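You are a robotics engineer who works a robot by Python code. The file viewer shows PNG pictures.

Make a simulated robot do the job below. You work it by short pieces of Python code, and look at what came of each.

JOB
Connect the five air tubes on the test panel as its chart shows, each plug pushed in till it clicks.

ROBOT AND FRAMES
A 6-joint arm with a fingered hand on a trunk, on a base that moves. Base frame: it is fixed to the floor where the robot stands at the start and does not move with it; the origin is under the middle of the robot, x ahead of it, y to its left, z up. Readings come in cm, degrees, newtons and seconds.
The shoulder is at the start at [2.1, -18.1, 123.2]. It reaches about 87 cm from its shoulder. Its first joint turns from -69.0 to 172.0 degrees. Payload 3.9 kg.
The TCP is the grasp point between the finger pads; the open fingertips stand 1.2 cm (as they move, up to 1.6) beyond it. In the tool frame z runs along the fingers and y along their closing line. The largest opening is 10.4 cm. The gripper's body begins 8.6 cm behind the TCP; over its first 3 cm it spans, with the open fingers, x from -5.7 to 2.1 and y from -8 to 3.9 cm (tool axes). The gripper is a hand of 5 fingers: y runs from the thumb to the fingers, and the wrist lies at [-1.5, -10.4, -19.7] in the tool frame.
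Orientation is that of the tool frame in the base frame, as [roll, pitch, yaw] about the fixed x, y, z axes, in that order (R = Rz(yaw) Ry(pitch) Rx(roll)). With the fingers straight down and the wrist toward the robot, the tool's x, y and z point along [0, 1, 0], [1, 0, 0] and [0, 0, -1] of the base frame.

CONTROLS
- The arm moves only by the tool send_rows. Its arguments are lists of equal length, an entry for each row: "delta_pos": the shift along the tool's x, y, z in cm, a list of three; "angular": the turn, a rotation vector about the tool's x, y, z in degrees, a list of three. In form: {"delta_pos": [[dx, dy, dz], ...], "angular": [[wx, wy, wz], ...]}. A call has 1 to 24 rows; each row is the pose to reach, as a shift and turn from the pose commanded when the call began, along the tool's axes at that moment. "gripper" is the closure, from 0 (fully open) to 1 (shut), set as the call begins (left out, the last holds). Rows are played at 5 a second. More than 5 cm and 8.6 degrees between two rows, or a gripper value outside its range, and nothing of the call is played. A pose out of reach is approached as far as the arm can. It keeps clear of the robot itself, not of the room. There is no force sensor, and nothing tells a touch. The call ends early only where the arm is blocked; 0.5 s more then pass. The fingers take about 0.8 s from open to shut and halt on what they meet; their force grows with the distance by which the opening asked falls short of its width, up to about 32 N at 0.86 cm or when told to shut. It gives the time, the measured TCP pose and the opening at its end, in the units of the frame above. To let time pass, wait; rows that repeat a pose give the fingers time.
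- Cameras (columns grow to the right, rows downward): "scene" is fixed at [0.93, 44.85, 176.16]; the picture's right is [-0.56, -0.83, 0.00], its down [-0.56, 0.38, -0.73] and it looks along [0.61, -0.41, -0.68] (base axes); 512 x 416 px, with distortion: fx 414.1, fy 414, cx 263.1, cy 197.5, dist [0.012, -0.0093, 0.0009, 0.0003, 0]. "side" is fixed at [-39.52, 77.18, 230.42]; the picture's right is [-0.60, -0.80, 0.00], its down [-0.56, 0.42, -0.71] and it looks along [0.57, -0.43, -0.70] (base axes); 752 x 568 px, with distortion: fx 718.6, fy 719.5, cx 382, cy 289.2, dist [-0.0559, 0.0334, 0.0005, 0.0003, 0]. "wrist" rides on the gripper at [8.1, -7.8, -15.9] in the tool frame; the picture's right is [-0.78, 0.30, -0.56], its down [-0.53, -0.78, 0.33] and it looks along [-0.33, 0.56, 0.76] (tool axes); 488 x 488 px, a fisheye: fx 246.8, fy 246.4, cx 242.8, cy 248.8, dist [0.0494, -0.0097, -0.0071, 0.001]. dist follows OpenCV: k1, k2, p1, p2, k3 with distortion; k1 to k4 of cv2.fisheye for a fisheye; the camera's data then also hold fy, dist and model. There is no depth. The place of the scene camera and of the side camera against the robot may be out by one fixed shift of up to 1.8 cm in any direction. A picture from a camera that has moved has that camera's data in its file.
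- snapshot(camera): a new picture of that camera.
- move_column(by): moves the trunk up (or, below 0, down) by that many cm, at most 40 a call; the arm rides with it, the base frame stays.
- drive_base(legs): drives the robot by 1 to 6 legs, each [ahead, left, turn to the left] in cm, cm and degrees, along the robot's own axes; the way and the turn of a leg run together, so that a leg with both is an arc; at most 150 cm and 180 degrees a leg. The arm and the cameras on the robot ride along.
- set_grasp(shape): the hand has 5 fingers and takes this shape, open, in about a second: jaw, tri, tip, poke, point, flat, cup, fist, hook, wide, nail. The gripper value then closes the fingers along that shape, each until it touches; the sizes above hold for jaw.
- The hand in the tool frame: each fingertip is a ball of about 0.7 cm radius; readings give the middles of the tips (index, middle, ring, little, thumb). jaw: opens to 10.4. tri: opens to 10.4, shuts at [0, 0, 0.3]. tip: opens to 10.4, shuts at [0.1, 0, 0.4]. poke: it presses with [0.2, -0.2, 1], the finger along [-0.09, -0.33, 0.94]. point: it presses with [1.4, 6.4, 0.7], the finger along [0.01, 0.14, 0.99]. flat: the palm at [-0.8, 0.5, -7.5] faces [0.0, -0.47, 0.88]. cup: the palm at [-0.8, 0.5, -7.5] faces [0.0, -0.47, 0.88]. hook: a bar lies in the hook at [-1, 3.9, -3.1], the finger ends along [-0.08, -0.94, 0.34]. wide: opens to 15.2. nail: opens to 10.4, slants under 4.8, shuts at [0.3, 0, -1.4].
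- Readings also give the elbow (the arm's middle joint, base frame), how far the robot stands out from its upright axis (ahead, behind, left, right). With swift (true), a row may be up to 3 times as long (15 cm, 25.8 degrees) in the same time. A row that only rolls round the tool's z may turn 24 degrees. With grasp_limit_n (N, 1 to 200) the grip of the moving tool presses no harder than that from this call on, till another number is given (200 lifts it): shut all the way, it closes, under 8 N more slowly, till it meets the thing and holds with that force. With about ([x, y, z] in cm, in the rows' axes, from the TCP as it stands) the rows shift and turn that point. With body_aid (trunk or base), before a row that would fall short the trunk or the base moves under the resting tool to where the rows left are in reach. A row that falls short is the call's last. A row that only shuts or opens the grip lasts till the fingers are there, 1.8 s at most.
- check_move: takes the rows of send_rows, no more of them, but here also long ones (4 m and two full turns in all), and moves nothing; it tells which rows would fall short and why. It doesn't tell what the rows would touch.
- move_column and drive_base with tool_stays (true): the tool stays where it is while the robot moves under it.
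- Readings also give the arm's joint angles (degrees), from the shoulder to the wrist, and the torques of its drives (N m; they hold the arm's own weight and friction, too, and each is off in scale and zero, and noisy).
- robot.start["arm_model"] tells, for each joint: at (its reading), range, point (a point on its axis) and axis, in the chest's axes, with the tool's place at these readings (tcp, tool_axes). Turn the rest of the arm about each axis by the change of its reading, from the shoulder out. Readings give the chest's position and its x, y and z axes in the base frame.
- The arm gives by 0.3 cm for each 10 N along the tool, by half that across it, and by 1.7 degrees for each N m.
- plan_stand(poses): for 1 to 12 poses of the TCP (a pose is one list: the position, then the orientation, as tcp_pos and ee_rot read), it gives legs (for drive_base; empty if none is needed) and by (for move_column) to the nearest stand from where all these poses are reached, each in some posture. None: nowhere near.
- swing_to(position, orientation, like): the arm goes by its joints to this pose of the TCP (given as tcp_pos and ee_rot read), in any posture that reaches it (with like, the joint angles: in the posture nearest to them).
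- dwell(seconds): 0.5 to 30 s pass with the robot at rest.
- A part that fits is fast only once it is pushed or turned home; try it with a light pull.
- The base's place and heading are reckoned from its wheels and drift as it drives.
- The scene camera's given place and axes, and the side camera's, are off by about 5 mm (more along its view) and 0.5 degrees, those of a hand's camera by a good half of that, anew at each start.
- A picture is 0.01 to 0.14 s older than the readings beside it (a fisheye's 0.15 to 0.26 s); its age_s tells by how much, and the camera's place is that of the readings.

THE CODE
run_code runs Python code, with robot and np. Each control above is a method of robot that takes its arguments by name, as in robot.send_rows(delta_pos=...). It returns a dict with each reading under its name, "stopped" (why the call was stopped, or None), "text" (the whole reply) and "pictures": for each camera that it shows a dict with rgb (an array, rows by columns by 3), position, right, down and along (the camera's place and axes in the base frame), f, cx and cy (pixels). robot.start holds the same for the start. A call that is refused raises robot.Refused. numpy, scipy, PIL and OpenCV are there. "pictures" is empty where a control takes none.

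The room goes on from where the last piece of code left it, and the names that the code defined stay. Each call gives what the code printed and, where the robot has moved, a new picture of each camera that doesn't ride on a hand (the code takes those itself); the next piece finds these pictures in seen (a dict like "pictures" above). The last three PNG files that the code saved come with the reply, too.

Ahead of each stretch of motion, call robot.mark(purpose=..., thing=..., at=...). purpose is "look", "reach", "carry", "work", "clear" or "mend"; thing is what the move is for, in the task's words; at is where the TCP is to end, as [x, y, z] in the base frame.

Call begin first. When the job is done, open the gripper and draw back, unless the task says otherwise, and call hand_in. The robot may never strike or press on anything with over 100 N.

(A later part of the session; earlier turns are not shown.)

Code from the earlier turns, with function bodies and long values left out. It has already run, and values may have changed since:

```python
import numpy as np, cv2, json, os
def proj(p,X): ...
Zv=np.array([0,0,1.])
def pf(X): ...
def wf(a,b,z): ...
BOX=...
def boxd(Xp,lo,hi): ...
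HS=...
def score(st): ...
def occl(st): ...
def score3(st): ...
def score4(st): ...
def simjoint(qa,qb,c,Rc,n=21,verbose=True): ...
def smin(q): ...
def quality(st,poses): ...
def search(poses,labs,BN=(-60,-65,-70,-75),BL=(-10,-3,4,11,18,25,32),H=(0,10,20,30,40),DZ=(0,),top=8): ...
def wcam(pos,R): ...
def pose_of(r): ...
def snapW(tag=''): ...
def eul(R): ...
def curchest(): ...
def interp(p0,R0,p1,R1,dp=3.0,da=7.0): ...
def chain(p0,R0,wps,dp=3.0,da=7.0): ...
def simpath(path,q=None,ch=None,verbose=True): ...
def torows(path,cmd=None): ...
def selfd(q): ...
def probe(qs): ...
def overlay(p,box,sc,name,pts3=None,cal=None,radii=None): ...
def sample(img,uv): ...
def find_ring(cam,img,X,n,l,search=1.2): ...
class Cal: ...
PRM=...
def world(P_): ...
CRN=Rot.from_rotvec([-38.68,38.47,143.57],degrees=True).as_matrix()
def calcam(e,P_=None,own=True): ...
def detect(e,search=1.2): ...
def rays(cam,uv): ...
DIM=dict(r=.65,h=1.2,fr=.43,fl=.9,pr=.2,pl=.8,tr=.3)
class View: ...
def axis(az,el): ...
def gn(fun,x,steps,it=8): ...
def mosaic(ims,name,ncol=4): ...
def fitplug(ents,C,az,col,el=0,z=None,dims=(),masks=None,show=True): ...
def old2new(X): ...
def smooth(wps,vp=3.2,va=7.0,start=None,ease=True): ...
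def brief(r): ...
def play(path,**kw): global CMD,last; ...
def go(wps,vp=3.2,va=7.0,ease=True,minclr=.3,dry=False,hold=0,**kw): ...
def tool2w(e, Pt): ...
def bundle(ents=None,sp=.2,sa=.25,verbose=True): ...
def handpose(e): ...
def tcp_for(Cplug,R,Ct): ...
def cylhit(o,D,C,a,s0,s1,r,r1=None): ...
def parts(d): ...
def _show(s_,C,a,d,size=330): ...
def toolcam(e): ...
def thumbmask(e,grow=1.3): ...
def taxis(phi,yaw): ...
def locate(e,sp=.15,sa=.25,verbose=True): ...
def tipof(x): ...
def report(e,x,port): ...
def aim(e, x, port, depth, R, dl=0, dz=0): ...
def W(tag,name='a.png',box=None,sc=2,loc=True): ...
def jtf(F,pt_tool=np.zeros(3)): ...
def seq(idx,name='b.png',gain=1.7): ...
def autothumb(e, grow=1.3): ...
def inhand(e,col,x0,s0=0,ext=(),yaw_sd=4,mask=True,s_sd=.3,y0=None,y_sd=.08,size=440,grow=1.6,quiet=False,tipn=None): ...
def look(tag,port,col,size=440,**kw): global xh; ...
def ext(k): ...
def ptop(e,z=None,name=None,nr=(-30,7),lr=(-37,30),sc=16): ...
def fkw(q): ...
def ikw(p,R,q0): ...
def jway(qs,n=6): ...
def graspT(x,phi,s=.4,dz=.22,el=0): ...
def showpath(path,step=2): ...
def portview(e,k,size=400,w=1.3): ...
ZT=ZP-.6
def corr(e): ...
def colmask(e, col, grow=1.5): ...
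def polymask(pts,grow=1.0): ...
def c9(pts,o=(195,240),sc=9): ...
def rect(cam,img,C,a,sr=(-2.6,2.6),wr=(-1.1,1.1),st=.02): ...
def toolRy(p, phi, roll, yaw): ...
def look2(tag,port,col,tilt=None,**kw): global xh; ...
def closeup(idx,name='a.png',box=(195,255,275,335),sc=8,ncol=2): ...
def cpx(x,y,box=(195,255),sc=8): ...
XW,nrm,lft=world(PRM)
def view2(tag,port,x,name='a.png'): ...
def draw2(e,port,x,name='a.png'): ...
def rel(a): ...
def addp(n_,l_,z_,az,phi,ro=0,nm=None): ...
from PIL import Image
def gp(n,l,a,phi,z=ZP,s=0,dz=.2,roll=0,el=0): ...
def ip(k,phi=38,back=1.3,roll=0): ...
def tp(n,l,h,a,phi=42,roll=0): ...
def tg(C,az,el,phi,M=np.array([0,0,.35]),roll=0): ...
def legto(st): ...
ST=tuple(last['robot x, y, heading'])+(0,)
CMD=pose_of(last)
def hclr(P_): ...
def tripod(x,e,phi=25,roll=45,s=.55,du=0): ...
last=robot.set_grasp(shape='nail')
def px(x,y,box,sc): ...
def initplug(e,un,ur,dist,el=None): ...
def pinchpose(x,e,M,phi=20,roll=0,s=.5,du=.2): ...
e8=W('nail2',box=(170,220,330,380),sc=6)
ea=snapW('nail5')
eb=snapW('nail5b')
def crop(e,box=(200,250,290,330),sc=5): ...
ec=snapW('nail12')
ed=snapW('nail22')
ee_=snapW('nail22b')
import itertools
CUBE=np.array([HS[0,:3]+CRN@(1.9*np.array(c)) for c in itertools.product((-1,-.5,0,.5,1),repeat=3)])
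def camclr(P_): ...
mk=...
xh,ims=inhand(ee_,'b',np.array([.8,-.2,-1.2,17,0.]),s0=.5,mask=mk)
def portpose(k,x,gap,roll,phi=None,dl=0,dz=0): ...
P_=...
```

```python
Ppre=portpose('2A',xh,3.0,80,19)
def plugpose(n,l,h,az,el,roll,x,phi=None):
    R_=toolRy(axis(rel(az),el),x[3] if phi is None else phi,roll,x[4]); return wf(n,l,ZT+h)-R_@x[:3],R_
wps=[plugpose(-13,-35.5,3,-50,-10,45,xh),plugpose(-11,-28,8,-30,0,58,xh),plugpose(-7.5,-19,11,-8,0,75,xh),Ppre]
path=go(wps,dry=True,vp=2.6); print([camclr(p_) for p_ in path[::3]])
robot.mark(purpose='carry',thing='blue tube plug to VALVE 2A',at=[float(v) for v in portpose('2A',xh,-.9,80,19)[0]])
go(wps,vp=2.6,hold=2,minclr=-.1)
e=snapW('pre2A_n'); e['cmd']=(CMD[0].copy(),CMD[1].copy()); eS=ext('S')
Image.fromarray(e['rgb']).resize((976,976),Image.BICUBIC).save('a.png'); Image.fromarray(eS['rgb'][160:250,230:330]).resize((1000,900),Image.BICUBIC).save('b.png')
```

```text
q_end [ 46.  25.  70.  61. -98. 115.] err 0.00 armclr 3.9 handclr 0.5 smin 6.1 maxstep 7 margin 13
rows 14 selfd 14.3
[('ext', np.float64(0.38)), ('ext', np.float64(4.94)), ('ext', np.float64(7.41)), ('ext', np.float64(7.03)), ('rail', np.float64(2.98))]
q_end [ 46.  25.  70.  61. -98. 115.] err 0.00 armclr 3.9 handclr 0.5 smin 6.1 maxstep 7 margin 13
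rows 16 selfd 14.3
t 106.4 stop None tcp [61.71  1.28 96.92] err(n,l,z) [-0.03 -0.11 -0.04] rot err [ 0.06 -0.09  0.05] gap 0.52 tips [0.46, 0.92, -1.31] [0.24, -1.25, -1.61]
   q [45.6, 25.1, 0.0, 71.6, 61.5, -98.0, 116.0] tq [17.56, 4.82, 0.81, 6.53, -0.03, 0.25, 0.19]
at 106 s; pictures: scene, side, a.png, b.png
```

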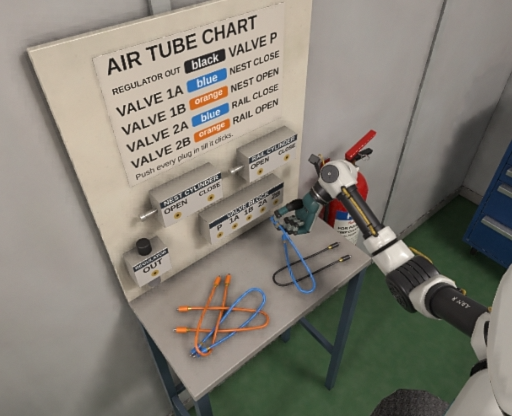

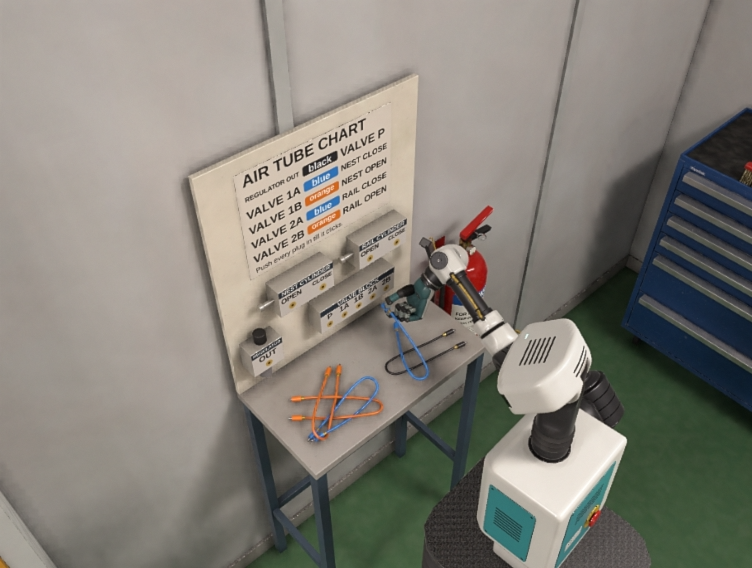

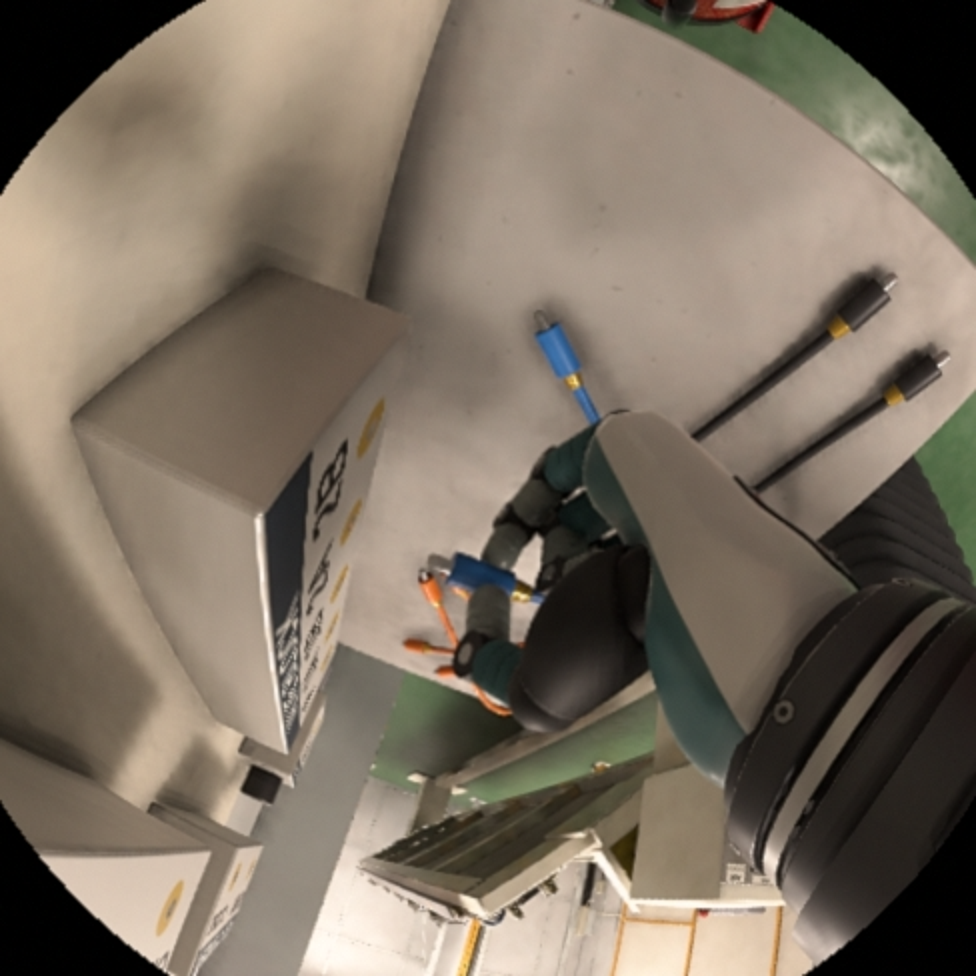

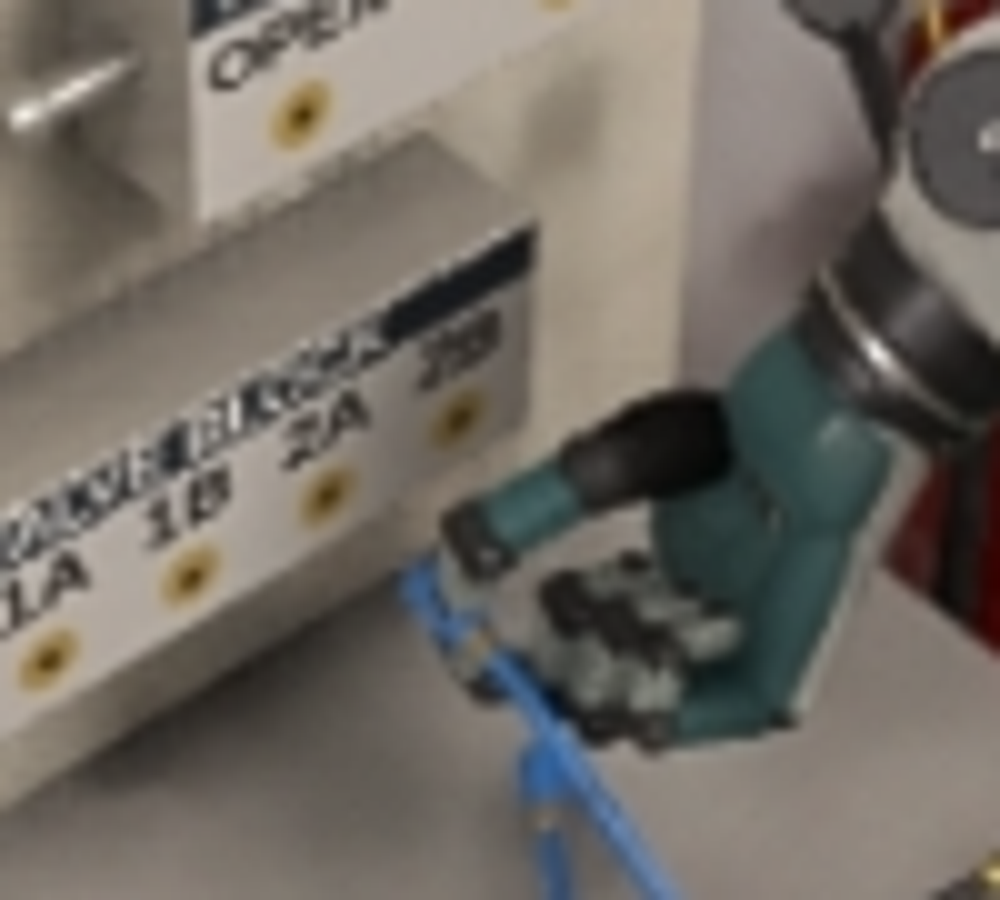

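```python
detect(e); print({k:v[0] for k,v in e['rings'].items()}); overlay(e,(60,170,260,488),3,'a.png')
```

```text
{'RO': array([ 84.23, 453.6 ])}
at 106 s; pictures: a.png
```

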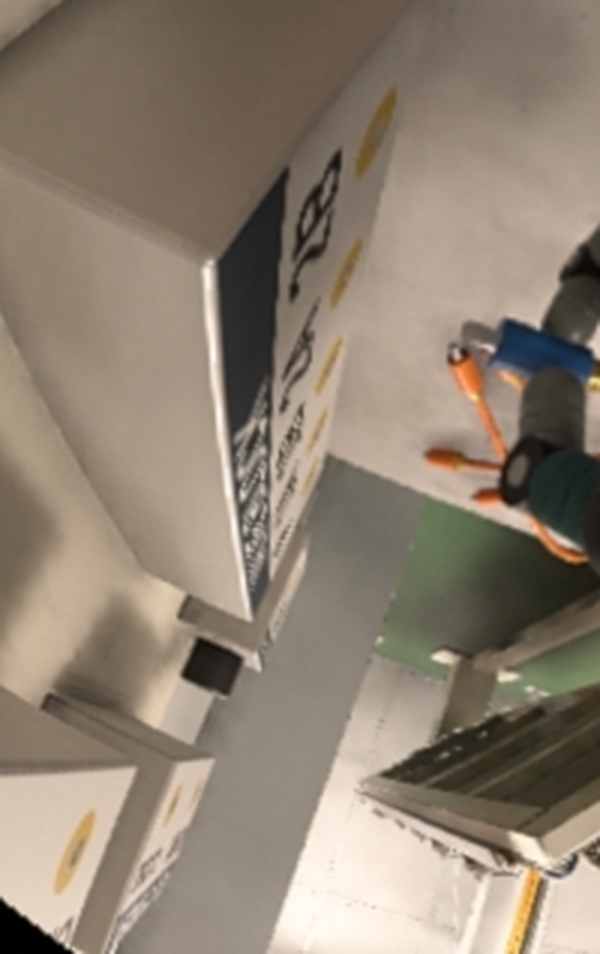

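```python
def graze(e,keys,win=.6,off=None):
    X,n,l=world(PRM); cam=calcam(e); I=e['rgb'].astype(float); Y=(I[...,0]+I[...,1])/2-I[...,2]; out={}
    th=np.linspace(0,2*np.pi,60,endpoint=False)
    for k in keys:
        rim=proj(cam,X[k]+.95*(np.cos(th)[:,None]*l+np.sin(th)[:,None]*Zv)); c0=proj(cam,X[k])[0]
        mo=cv2.moments(rim.astype(np.float32)); bias=np.array([mo['m10'],mo['m01']])/mo['m00']-c0
        sh=np.zeros(2) if off is None else np.array(off,float)
        for it,g in enumerate((7,4,3,2.5)):
            m=polymask(rim+sh,g); mo_=polymask(rim+sh,g+1.5)&~m
            if m.sum()<5 or mo_.sum()<5: break
            w=np.clip(Y-np.median(Y[mo_])-3,0,None)*m; V,U=np.nonzero(m); ww=w[m]
            if ww.sum()<60: break
            c=np.array([U@ww,V@ww])/ww.sum(); sh=c-bias-c0
        else: out[k]=(c-bias,); print(k,sh.round(2),round(ww.sum()),end=' | ')
    print(); return out
g=graze(e,['2B','2A','1B','1A','RO','NC']); print(g['RO'],e['rings']['RO'][0])
```

```text
2B [ 0.03 -1.82] 4027 | 2A [-0.32 -1.24] 2534 | 1B [-0.32 -1.76] 1966 | 1A [-0.51 -1.48] 1040 | RO [-0.83 -1.17] 5922 | NC [-0.8  -1.24] 632 | 
(array([ 84.48, 453.29]),) [ 84.23 453.6 ]
at 106 s; pictures: none, as the robot has not moved
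```

```python
e['rings']=g; bundle(verbose=False); XW,nrm,lft=world(PRM); O=XW['P']; AZ=np.degrees(np.arctan2(nrm[1],nrm[0]))
print(PRM['e1'],PRM[f"p{e['i']}"],O,AZ); locate(e)
def nailmask(e,grow=1.0):
    d=proj(toolcam(e),e['tips'][4])[0]-proj(toolcam(e),[0.26,-1.28,-1.46])[0]
    return polymask([(200+x/5-.5+d[0],250+(y-400)/5-.5+d[1]) for x,y in [(160,660),(175,625),(210,610),(250,625),(275,650),(280,760),(160,760)]],grow)|polymask([(200+x/5,250+(y-400)/5) for x,y in [(350,690),(380,610),(450,540),(450,800),(310,800)]],1.0)
xh,ims=inhand(e,'b',xh,s0=.5,mask=nailmask(e))
hp_,hR=handpose(e); Cw=hp_+hR@xh[:3]; aw=hR@taxis(*xh[3:5])
v=View(calcam(eS),eS['rgb'],Cw,aw,'b'); ims.append(v.show(Cw,aw,DIM,440)); mosaic(ims,'a.png')
print('tip-port',pf(hp_+hR@tipof(xh))-pf(XW['2A']))
```

```text
[ 0.04  0.04 -0.13] [ 0.02 -0.04 -0.01  0.21  0.04  0.13] [65.88 14.79 97.41] 5.785326079693915
locate ['2B', '2A', '1B', '1A', 'RO', 'NC'] res px 0.36 corr [ 0.02 -0.04 -0.01  0.21  0.04  0.13] hand-cmd(n,l,z) [-0.05 -0.12  0.02] [ 0.27 -0.05  0.19]
pre2A_n C [ 0.7  -0.17 -1.09] phi 17.6 yaw -3.5 s 0.44 off [-0.07  0.02  0.24] tip [ 2.69 -0.3  -0.45] rms 1.81
tip-port [-3.13  0.12  0.03]
at 106 s; pictures: a.png
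```

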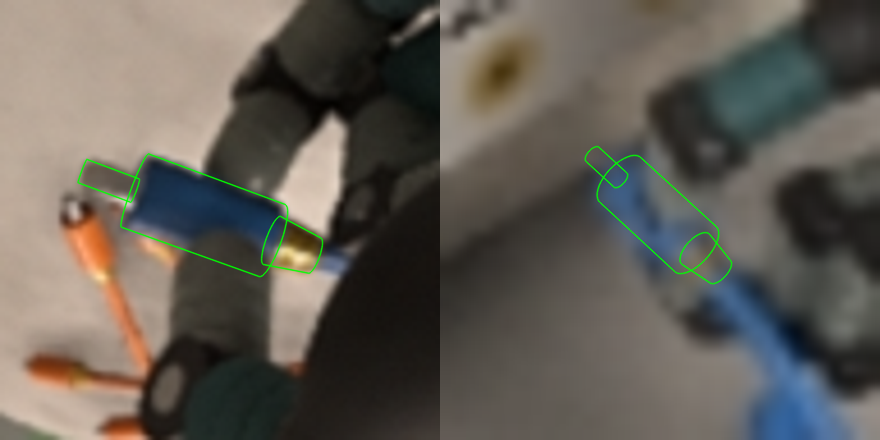

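```python
eS2=ext('S'); print(np.abs(eS2['rgb'].astype(float)-eS['rgb']).mean())
def capmask(cam,shape,A,B,r,grow=.5):
    m=np.zeros((shape[0]*4,shape[1]*4),np.uint8)
    for t_ in np.linspace(0,1,12):
        X_=A+(B-A)*t_; u=(proj(cam,X_)[0]+.5)*4; rr=(r*cam['f']/((X_-cam['position'])@cam['along'])+grow)*4; cv2.circle(m,(int(u[0]),int(u[1])),int(rr),1,-1)
    return m[2::4,2::4]>0
def extavg(k,n=6):
    es=[ext(k) for i in range(n)]; return dict(es[0],rgb=np.mean([q['rgb'].astype(float) for q in es],0).round().astype(np.uint8))
eS=extavg('S'); eD=extavg('D')
def bigview(q,X_,lines=(),half=14,sc=30,circ=()):
    cam=calcam(q); u=proj(cam,X_)[0]; u0,v0=int(u[0])-half,int(u[1])-half; im=cv2.resize(q['rgb'][v0:v0+2*half,u0:u0+2*half],None,fx=sc,fy=sc,interpolation=cv2.INTER_CUBIC)
    for L_,c_ in lines:
        P_=((proj(cam,L_)-[u0,v0]+.5)*sc).astype(np.int32); cv2.polylines(im,[P_],False,c_,1,cv2.LINE_AA)
    return im
def ringpts(C,a_,r):
    u_=np.cross(a_,Zv); u_/=np.linalg.norm(u_); v_=np.cross(a_,u_); th=np.linspace(0,2*np.pi,40); return C+r*(np.cos(th)[:,None]*u_+np.sin(th)[:,None]*v_)
def plugl(C,a_,q,col=(0,255,0)):
    w=np.cross(a_,C-calcam(q)['position']); w/=np.linalg.norm(w)
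    return [(ringpts(C+1.2*a_,a_,.63),col),(np.array([C+1.2*a_+.63*w,C-1.2*a_+.63*w]),col),(np.array([C+1.2*a_-.63*w,C-1.2*a_-.63*w]),col),(np.array([C+1.2*a_,C+2.1*a_]),col)]
portl=lambda k:[(ringpts(XW[k],nrm,.95),(255,0,0)),(np.array([XW[k],XW[k]-9*nrm]),(255,0,0))]
mosaic([bigview(q,XW['2A']-3*nrm,plugl(Cw,aw,q)+portl('2A'),half=18,sc=22) for q in (eS,eD)],'a.png')
```

```text
1.1281926081730769
at 107 s; pictures: a.png
```

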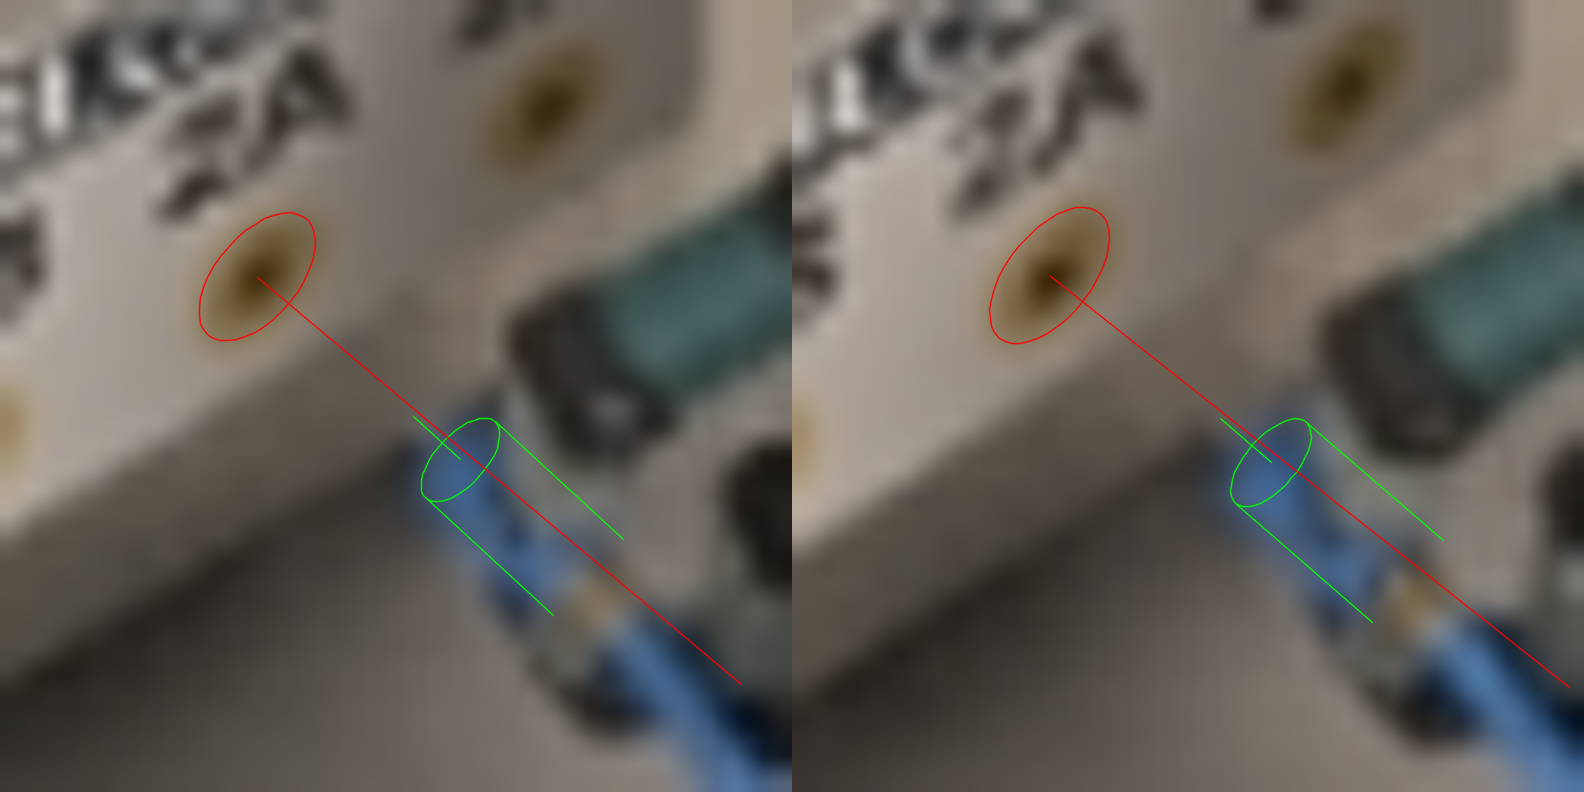

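```python
def thumbS(e,q,r=.8):
    hp_,hR=handpose(e); t=e['tips'][4]; A=hp_+hR@t; B=hp_+hR@(t+[0,-2.6,-.6]); return capmask(calcam(q),q['rgb'].shape,A,B,r,.3)
eS['mask']=thumbS(e,eS); eD['mask']=thumbS(e,eD)
mo=nailmask(e)|polymask([(226,292),(238,298),(236,303),(224,300)],.5)|polymask([(206,284),(216,284),(222,305),(210,305)],.5)
xh2,ims=inhand(e,'b',xh,s0=.5,mask=mo,ext=[eS,eD]); mosaic(ims,'a.png')
print('tip-port',pf(hp_+hR@tipof(xh2))-pf(XW['2A']),'dir',pf(O+hR@taxis(*xh2[3:5]))-pf(O))
```

```text
pre2A_n C [ 0.64 -0.14 -0.98] phi 15.2 yaw -5.0 s 0.40 off [-0.09  0.06  0.37] tip [ 2.66 -0.32 -0.44] rms 1.26
tip-port [-3.15  0.14  0.05] dir [ 1.   -0.05  0.09]
at 107 s; pictures: a.png
```

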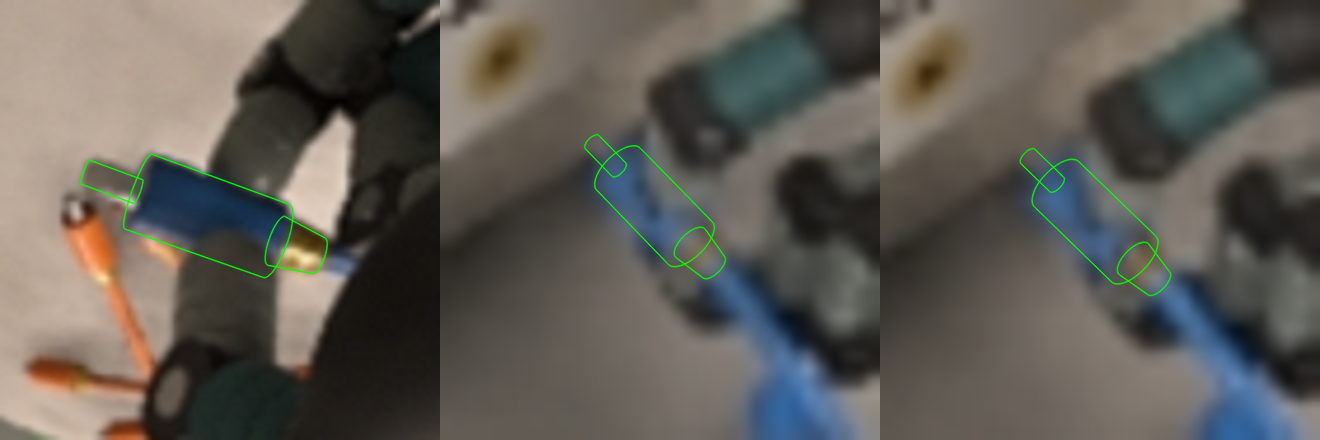

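```python
xh=xh2; Ri=toolRy(nrm,18,80,-4)
P1=aim(e,xh,'2A',-.4,Ri); print(camclr(aim(e,xh,'2A',.9,Ri)))
go([P1],vp=1.5,hold=2,minclr=-.1)
e=snapW('near2A_n'); e['cmd']=(CMD[0].copy(),CMD[1].copy()); eS=extavg('S',4); eD=extavg('D',4)
hp_,hR=handpose(e); Cw=hp_+hR@xh[:3]; aw=hR@taxis(*xh[3:5]); print('tip-port',pf(hp_+hR@tipof(xh))-pf(XW['2A']))
mosaic([bigview(q,XW['2A']-1*nrm,plugl(Cw,aw,q)+portl('2A'),half=14,sc=24) for q in (eS,eD)],'b.png')
overlay(e,(170,230,290,330),8,'a.png',pts3=np.array([XW['2A'],hp_+hR@tipof(xh)]),cal=calcam(e));
```

```text
('panel', np.float64(-0.28))
q_end [ 57.  22.  53.  55. -99. 110.] err 0.00 armclr 5.0 handclr 1.7 smin 4.7 maxstep 7 margin 16
rows 6 selfd 13.9
t 108.8 stop None tcp [64.43  1.43 97.16] err(n,l,z) [-0.03 -0.08  0.11] rot err [-0.18  0.05  0.03] gap 0.42 tips [0.46, 0.92, -1.31] [0.24, -1.25, -1.61]
   q [56.1, 21.9, 0.0, 54.8, 55.6, -99.2, 110.6] tq [18.65, 3.61, 0.82, 7.05, -0.03, 0.28, 0.16]
tip-port [-0.38  0.04  0.09]
at 109 s; pictures: scene, side, b.png, a.png
```

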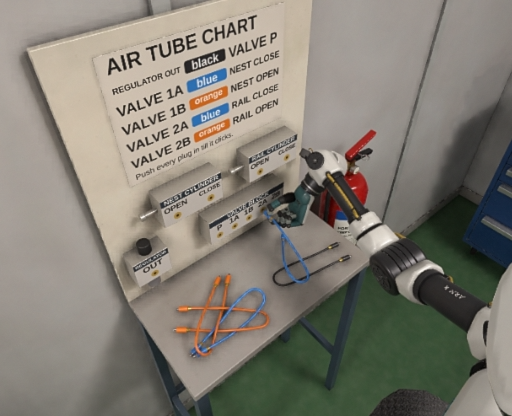

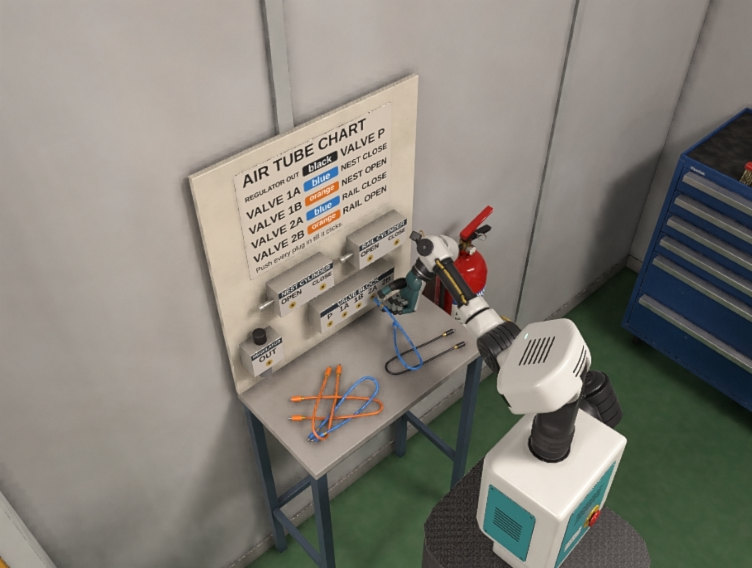

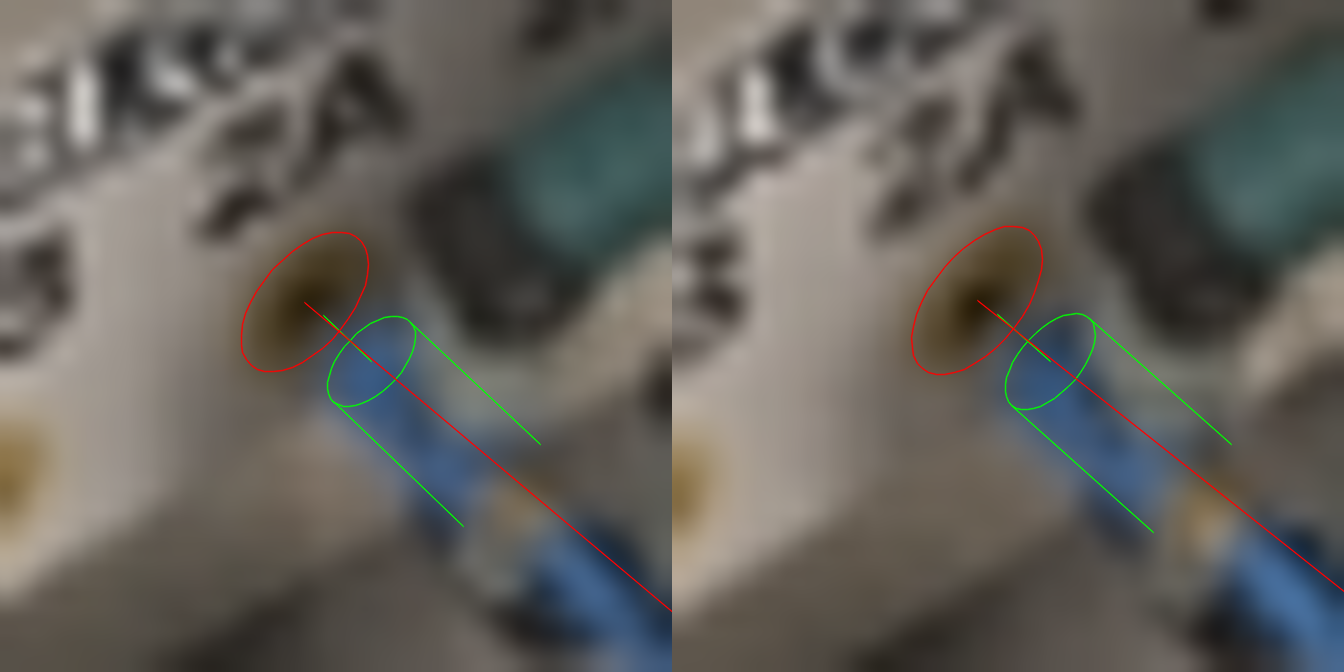

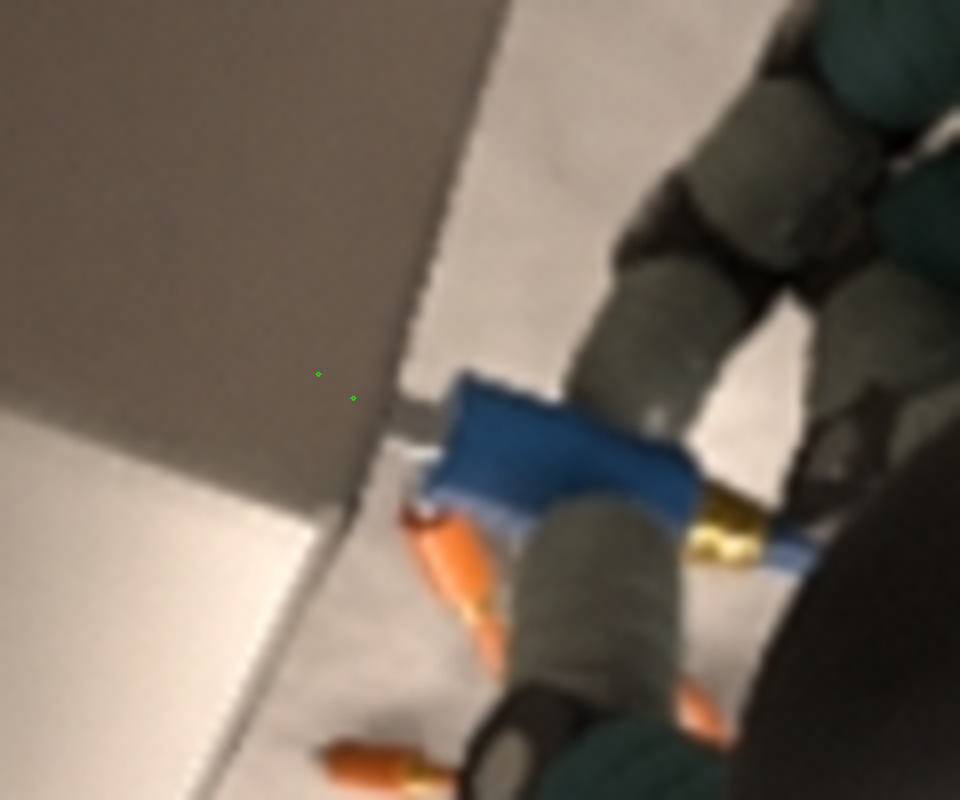

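```python
def snap(tag):
    e=snapW(tag); e['cmd']=(CMD[0].copy(),CMD[1].copy()); e['tq']=np.array(last['joint torques']); e['q']=np.array(last['joint angles']); return e
e['tq']=np.array(last['joint torques']); e0=e; steps=[]
tg_=[aim(e0,xh,'2A',d,toolRy(nrm,ph,80,-3.5)) for d,ph in [(-.15,18.5),(.1,18.5),(.35,19),(.6,19.5)]]
for P_ in tg_:
    play([P_]*2); ek=snap('in'); ek['S']=ext('S'); steps.append(ek)
    if abs(ek['tq'][5]-e0['tq'][5])>.75: break
mosaic([crop(q,(200,250,290,320),5) for q in steps],'a.png',ncol=2)
mosaic([bigview(q['S'],XW['2A']-1*nrm,portl('2A'),half=14,sc=16) for q in steps],'b.png',ncol=2)
for q in steps: print(pf(q['tcp']+q['R']@tipof(xh))-pf(e0['tcp']+e0['R']@tipof(xh))+[-.38,.04,.09],q['tq']-e0['tq'])
```

```text
t 109.6 stop None tcp [64.58  1.46 96.96] err(n,l,z) [-0.11 -0.04  0.02] rot err [ 0.05 -0.04  0.03] gap 0.42 tips [0.46, 0.92, -1.31] [0.24, -1.25, -1.61]
   q [55.8, 21.9, 0.0, 54.9, 55.7, -98.2, 110.5] tq [19.13, 3.58, 1.03, 7.17, 0.03, 0.23, 0.18]
t 110.1 stop None tcp [64.87  1.35 96.99] err(n,l,z) [-0.09 -0.18  0.05] rot err [ 0.08  0.05 -0.07] gap 0.41 tips [0.46, 0.92, -1.31] [0.24, -1.25, -1.61]
   q [56.5, 21.7, 0.0, 53.5, 55.4, -97.9, 109.9] tq [19.42, 3.71, 0.76, 7.28, -0.07, 0.56, 0.13]
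t 110.9 stop None tcp [64.91  1.63 96.96] err(n,l,z) [-0.28  0.07  0.03] rot err [-0.05 -0.03  0.02] gap 0.42 tips [0.31, 0.95, -1.28] [0.24, -1.25, -1.61]
   q [56.7, 21.5, 0.0, 53.3, 54.8, -97.4, 110.1] tq [20.81, 3.57, 0.7, 7.2, 0.07, 0.95, 0.17]
t 111.5 stop None tcp [65.23  1.5  96.99] err(n,l,z) [-0.23 -0.11  0.06] rot err [0.02 0.25 0.11] gap 0.42 tips [0.31, 0.95, -1.28] [0.24, -1.25, -1.61]
   q [57.1, 21.3, 0.0, 52.5, 54.5, -97.0, 110.3] tq [21.01, 3.7, 0.96, 7.59, -0.01, 1.6, 0.31]
[-0.24  0.04 -0.08] [ 0.48 -0.03  0.21  0.12  0.06 -0.05  0.02]
[ 0.03 -0.11 -0.06] [ 0.77  0.1  -0.06  0.23 -0.04  0.28 -0.03]
[ 0.09  0.15 -0.08] [ 2.16 -0.04 -0.12  0.15  0.1   0.67  0.01]
[ 0.39 -0.03 -0.06] [2.36 0.09 0.14 0.54 0.02 1.32 0.15]
at 111 s; pictures: scene, side, a.png, b.png
```

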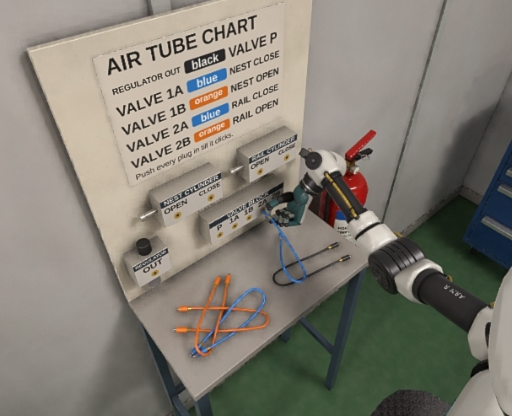

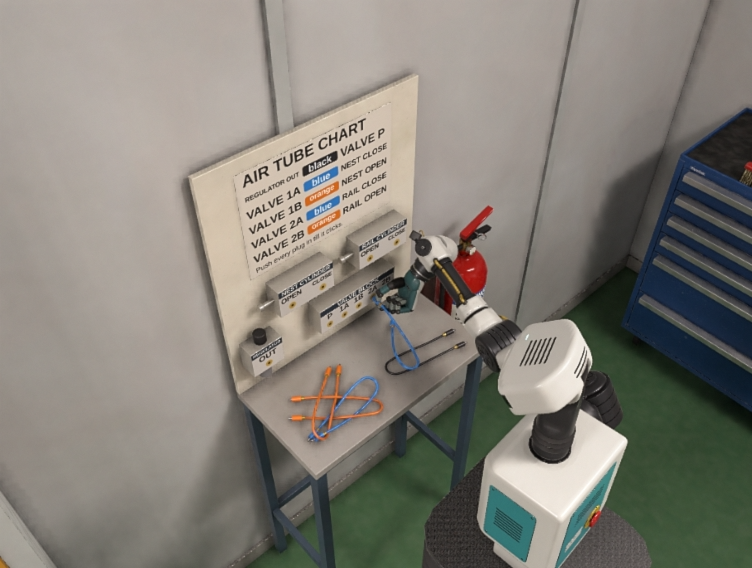

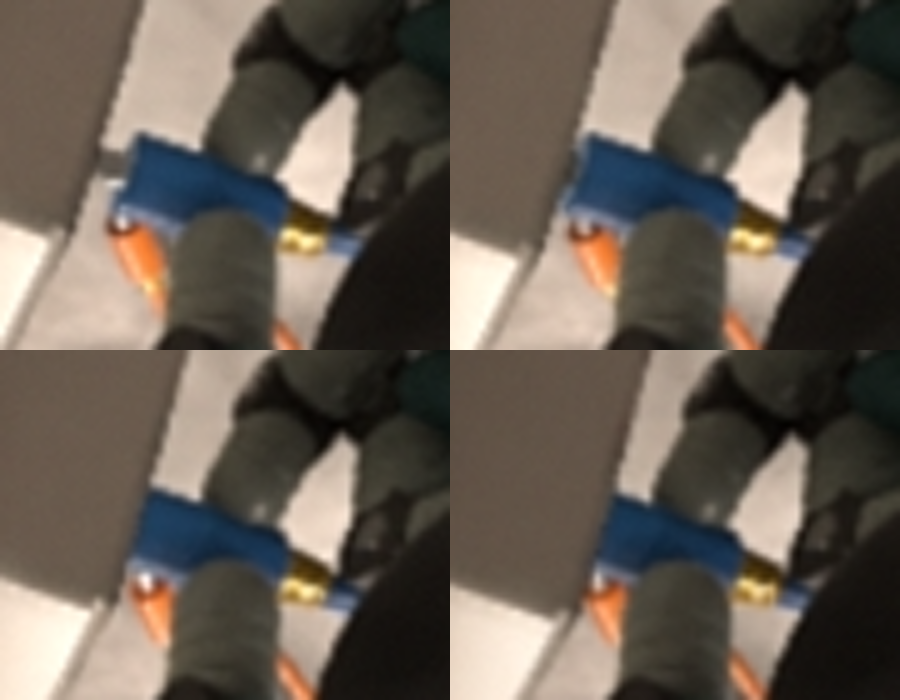

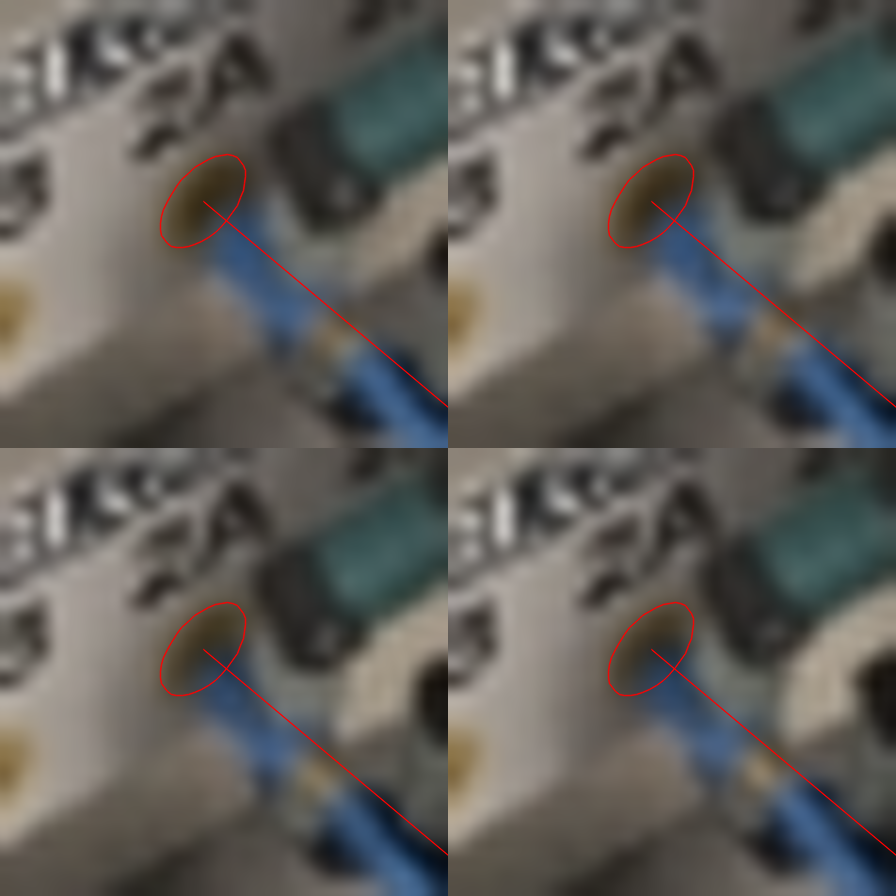

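```python
robot.mark(purpose='work',thing='blue tube plug into VALVE 2A till it clicks',at=[float(v) for v in aim(e0,xh,'2A',.9,toolRy(nrm,20,80,-3.5))[0]])
tg_=[aim(e0,xh,'2A',d,toolRy(nrm,ph,80,-3.5)) for d,ph in [(.85,20),(1.1,20.5),(1.35,20.5),(1.6,20.5)]]
steps=[]
for P_ in tg_:
    play([P_]*2); ek=snap('in'); ek['S']=ext('S'); steps.append(ek)
    dep=(ek['tcp']+ek['R']@tipof(xh)-e0['tcp']-e0['R']@tipof(xh))@nrm-.38
    if abs(ek['tq'][5]-e0['tq'][5])>3.0 or dep>1.15 or np.linalg.norm(ek['tips'][0]-ek['tips'][4])<1.9: break
mosaic([crop(q,(200,250,290,320),5) for q in steps],'a.png',ncol=2)
mosaic([bigview(q['S'],XW['2A']-1*nrm,portl('2A'),half=14,sc=16) for q in steps],'b.png',ncol=2)
for q in steps: print(pf(q['tcp']+q['R']@tipof(xh))-pf(e0['tcp']+e0['R']@tipof(xh))+[-.38,.04,.09],q['tq']-e0['tq'])
print(jtf(nrm,tipof(xh)))
```

```text
t 112.0 stop None tcp [65.26  1.46 96.91] err(n,l,z) [-0.47 -0.17 -0.02] rot err [ 0.11 -0.19 -0.09] gap 0.43 tips [0.31, 0.95, -1.28] [0.07, -1.19, -1.57]
   q [56.8, 21.3, 0.0, 52.7, 54.5, -96.2, 110.4] tq [22.64, 3.07, 0.65, 7.87, 0.01, 2.33, 0.36]
t 112.7 stop None tcp [65.3   1.54 96.86] err(n,l,z) [-0.68 -0.11 -0.06] rot err [-0.08 -0.15 -0.  ] gap 0.43 tips [0.31, 0.95, -1.28] [0.02, -1.2, -1.62]
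   q [56.9, 21.1, 0.0, 52.5, 54.0, -95.8, 110.6] tq [22.78, 3.41, 1.05, 7.94, -0.14, 3.04, 0.44]
t 113.3 stop None tcp [65.5   1.39 96.99] err(n,l,z) [-0.75 -0.28  0.07] rot err [-0.28 -0.1  -0.1 ] gap 0.48 tips [0.42, 0.86, -1.35] [0.11, -1.15, -1.6]
   q [57.4, 21.0, 0.0, 51.7, 53.7, -95.7, 110.4] tq [24.18, 3.01, 0.78, 8.96, -0.01, 3.53, 0.53]
[ 0.4  -0.1  -0.12] [ 3.99 -0.54 -0.17  0.82  0.04  2.05  0.2 ]
[ 0.44 -0.04 -0.16] [ 4.13 -0.2   0.23  0.89 -0.11  2.76  0.28]
[ 0.62 -0.21 -0.03] [ 5.53 -0.6  -0.04  1.91  0.02  3.25  0.37]
[ 0.26 -0.04  0.09 -0.    0.2   0.02]
at 113 s; pictures: scene, side, a.png, b.png
```

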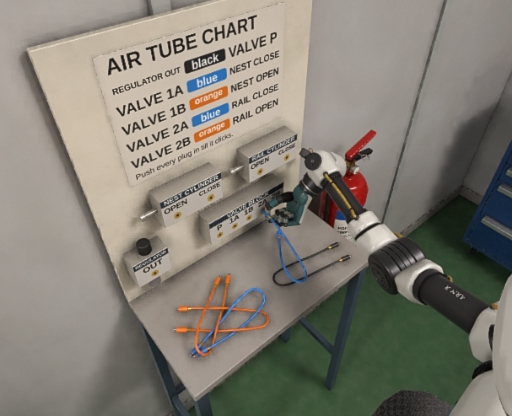

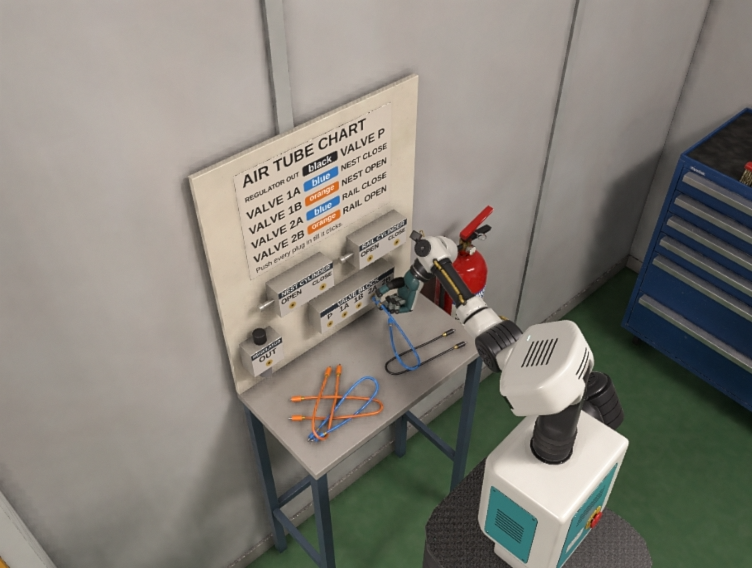

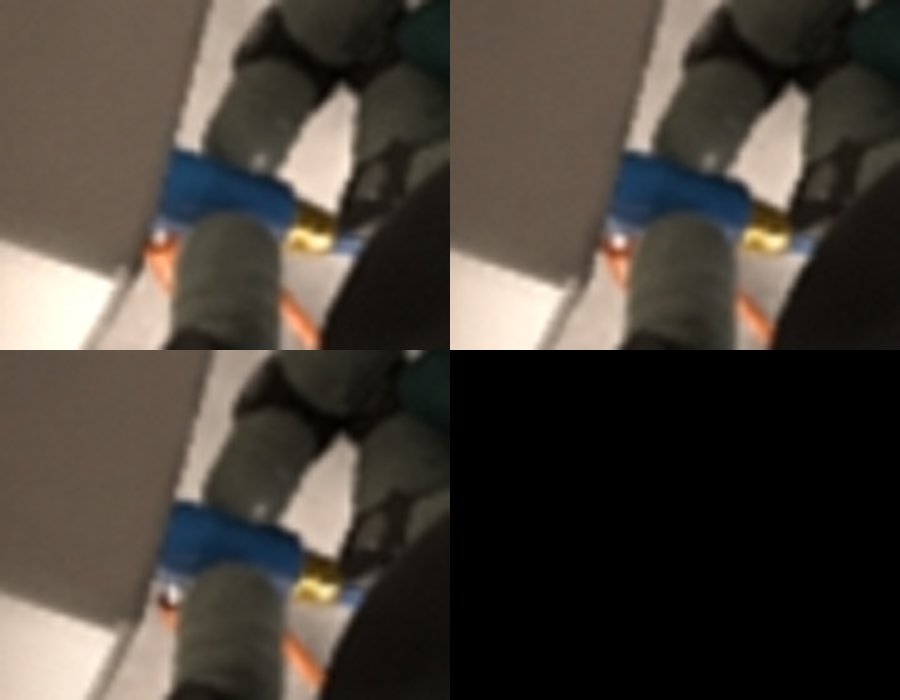

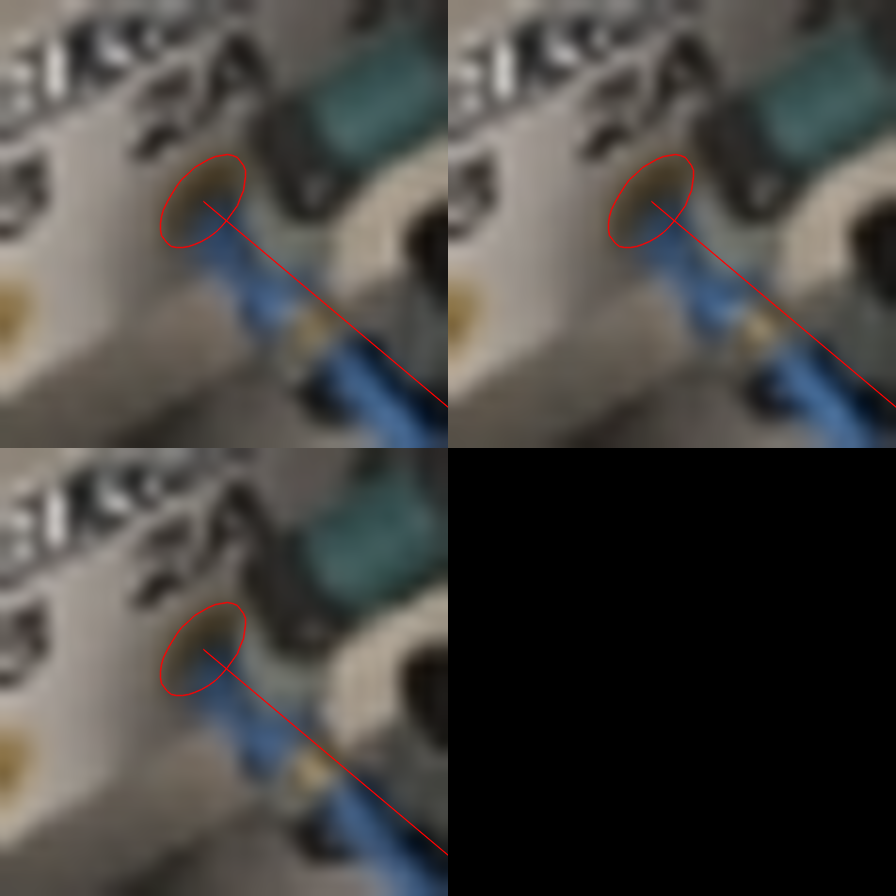

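```python
ek=snap('stall'); eS=extavg('S',4); eD=extavg('D',4)
def blockmask(e,k='valve',grow=1.2):
    b=BOX[k]; pts=[]
    for i in range(3):
        for c in itertools.product((0,1),repeat=2):
            for t_ in np.linspace(0,1,25):
                w=list(c); w.insert(i,t_); p_=b[0]+(b[1]-b[0])*w; pts.append(wf(*p_))
    uv=proj(calcam(e),np.array(pts)); return polymask(cv2.convexHull(uv.astype(np.float32))[:,0],grow)
hp_,hR=handpose(ek)
eS['mask']=thumbS(ek,eS); eD['mask']=thumbS(ek,eD)
mo=nailmask(ek)|polymask([(200,250),(242,250),(234,280),(229,300),(226,320),(200,320)],1)|polymask([(228,296),(238,296),(240,320),(228,320)],.5)
xs,ims=inhand(ek,'b',xh+[-.25,0,-.05,0,-3],s0=.2,mask=mo,ext=[eS,eD],yaw_sd=10); mosaic(ims,'a.png')
print('tip-port',pf(hp_+hR@tipof(xs))-pf(XW['2A']),'dir',pf(O+hR@taxis(*xs[3:5]))-pf(O))
overlay(ek,(170,230,290,330),8,'b.png',pts3=np.array([XW['2A']-t_*nrm for t_ in np.arange(0,6.1,1)]+[wf(0,-21.7,z_) for z_ in np.arange(95,103.1,1)]),cal=calcam(ek));
```

```text
stall C [ 0.32 -0.07 -0.86] phi 17.7 yaw -5.6 s 0.23 off [-0.16  0.1   0.54] tip [ 2.31 -0.27 -0.22] rms 1.49
tip-port [ 0.36  0.1  -0.12] dir [ 1.   -0.04  0.05]
at 114 s; pictures: a.png, b.png
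```

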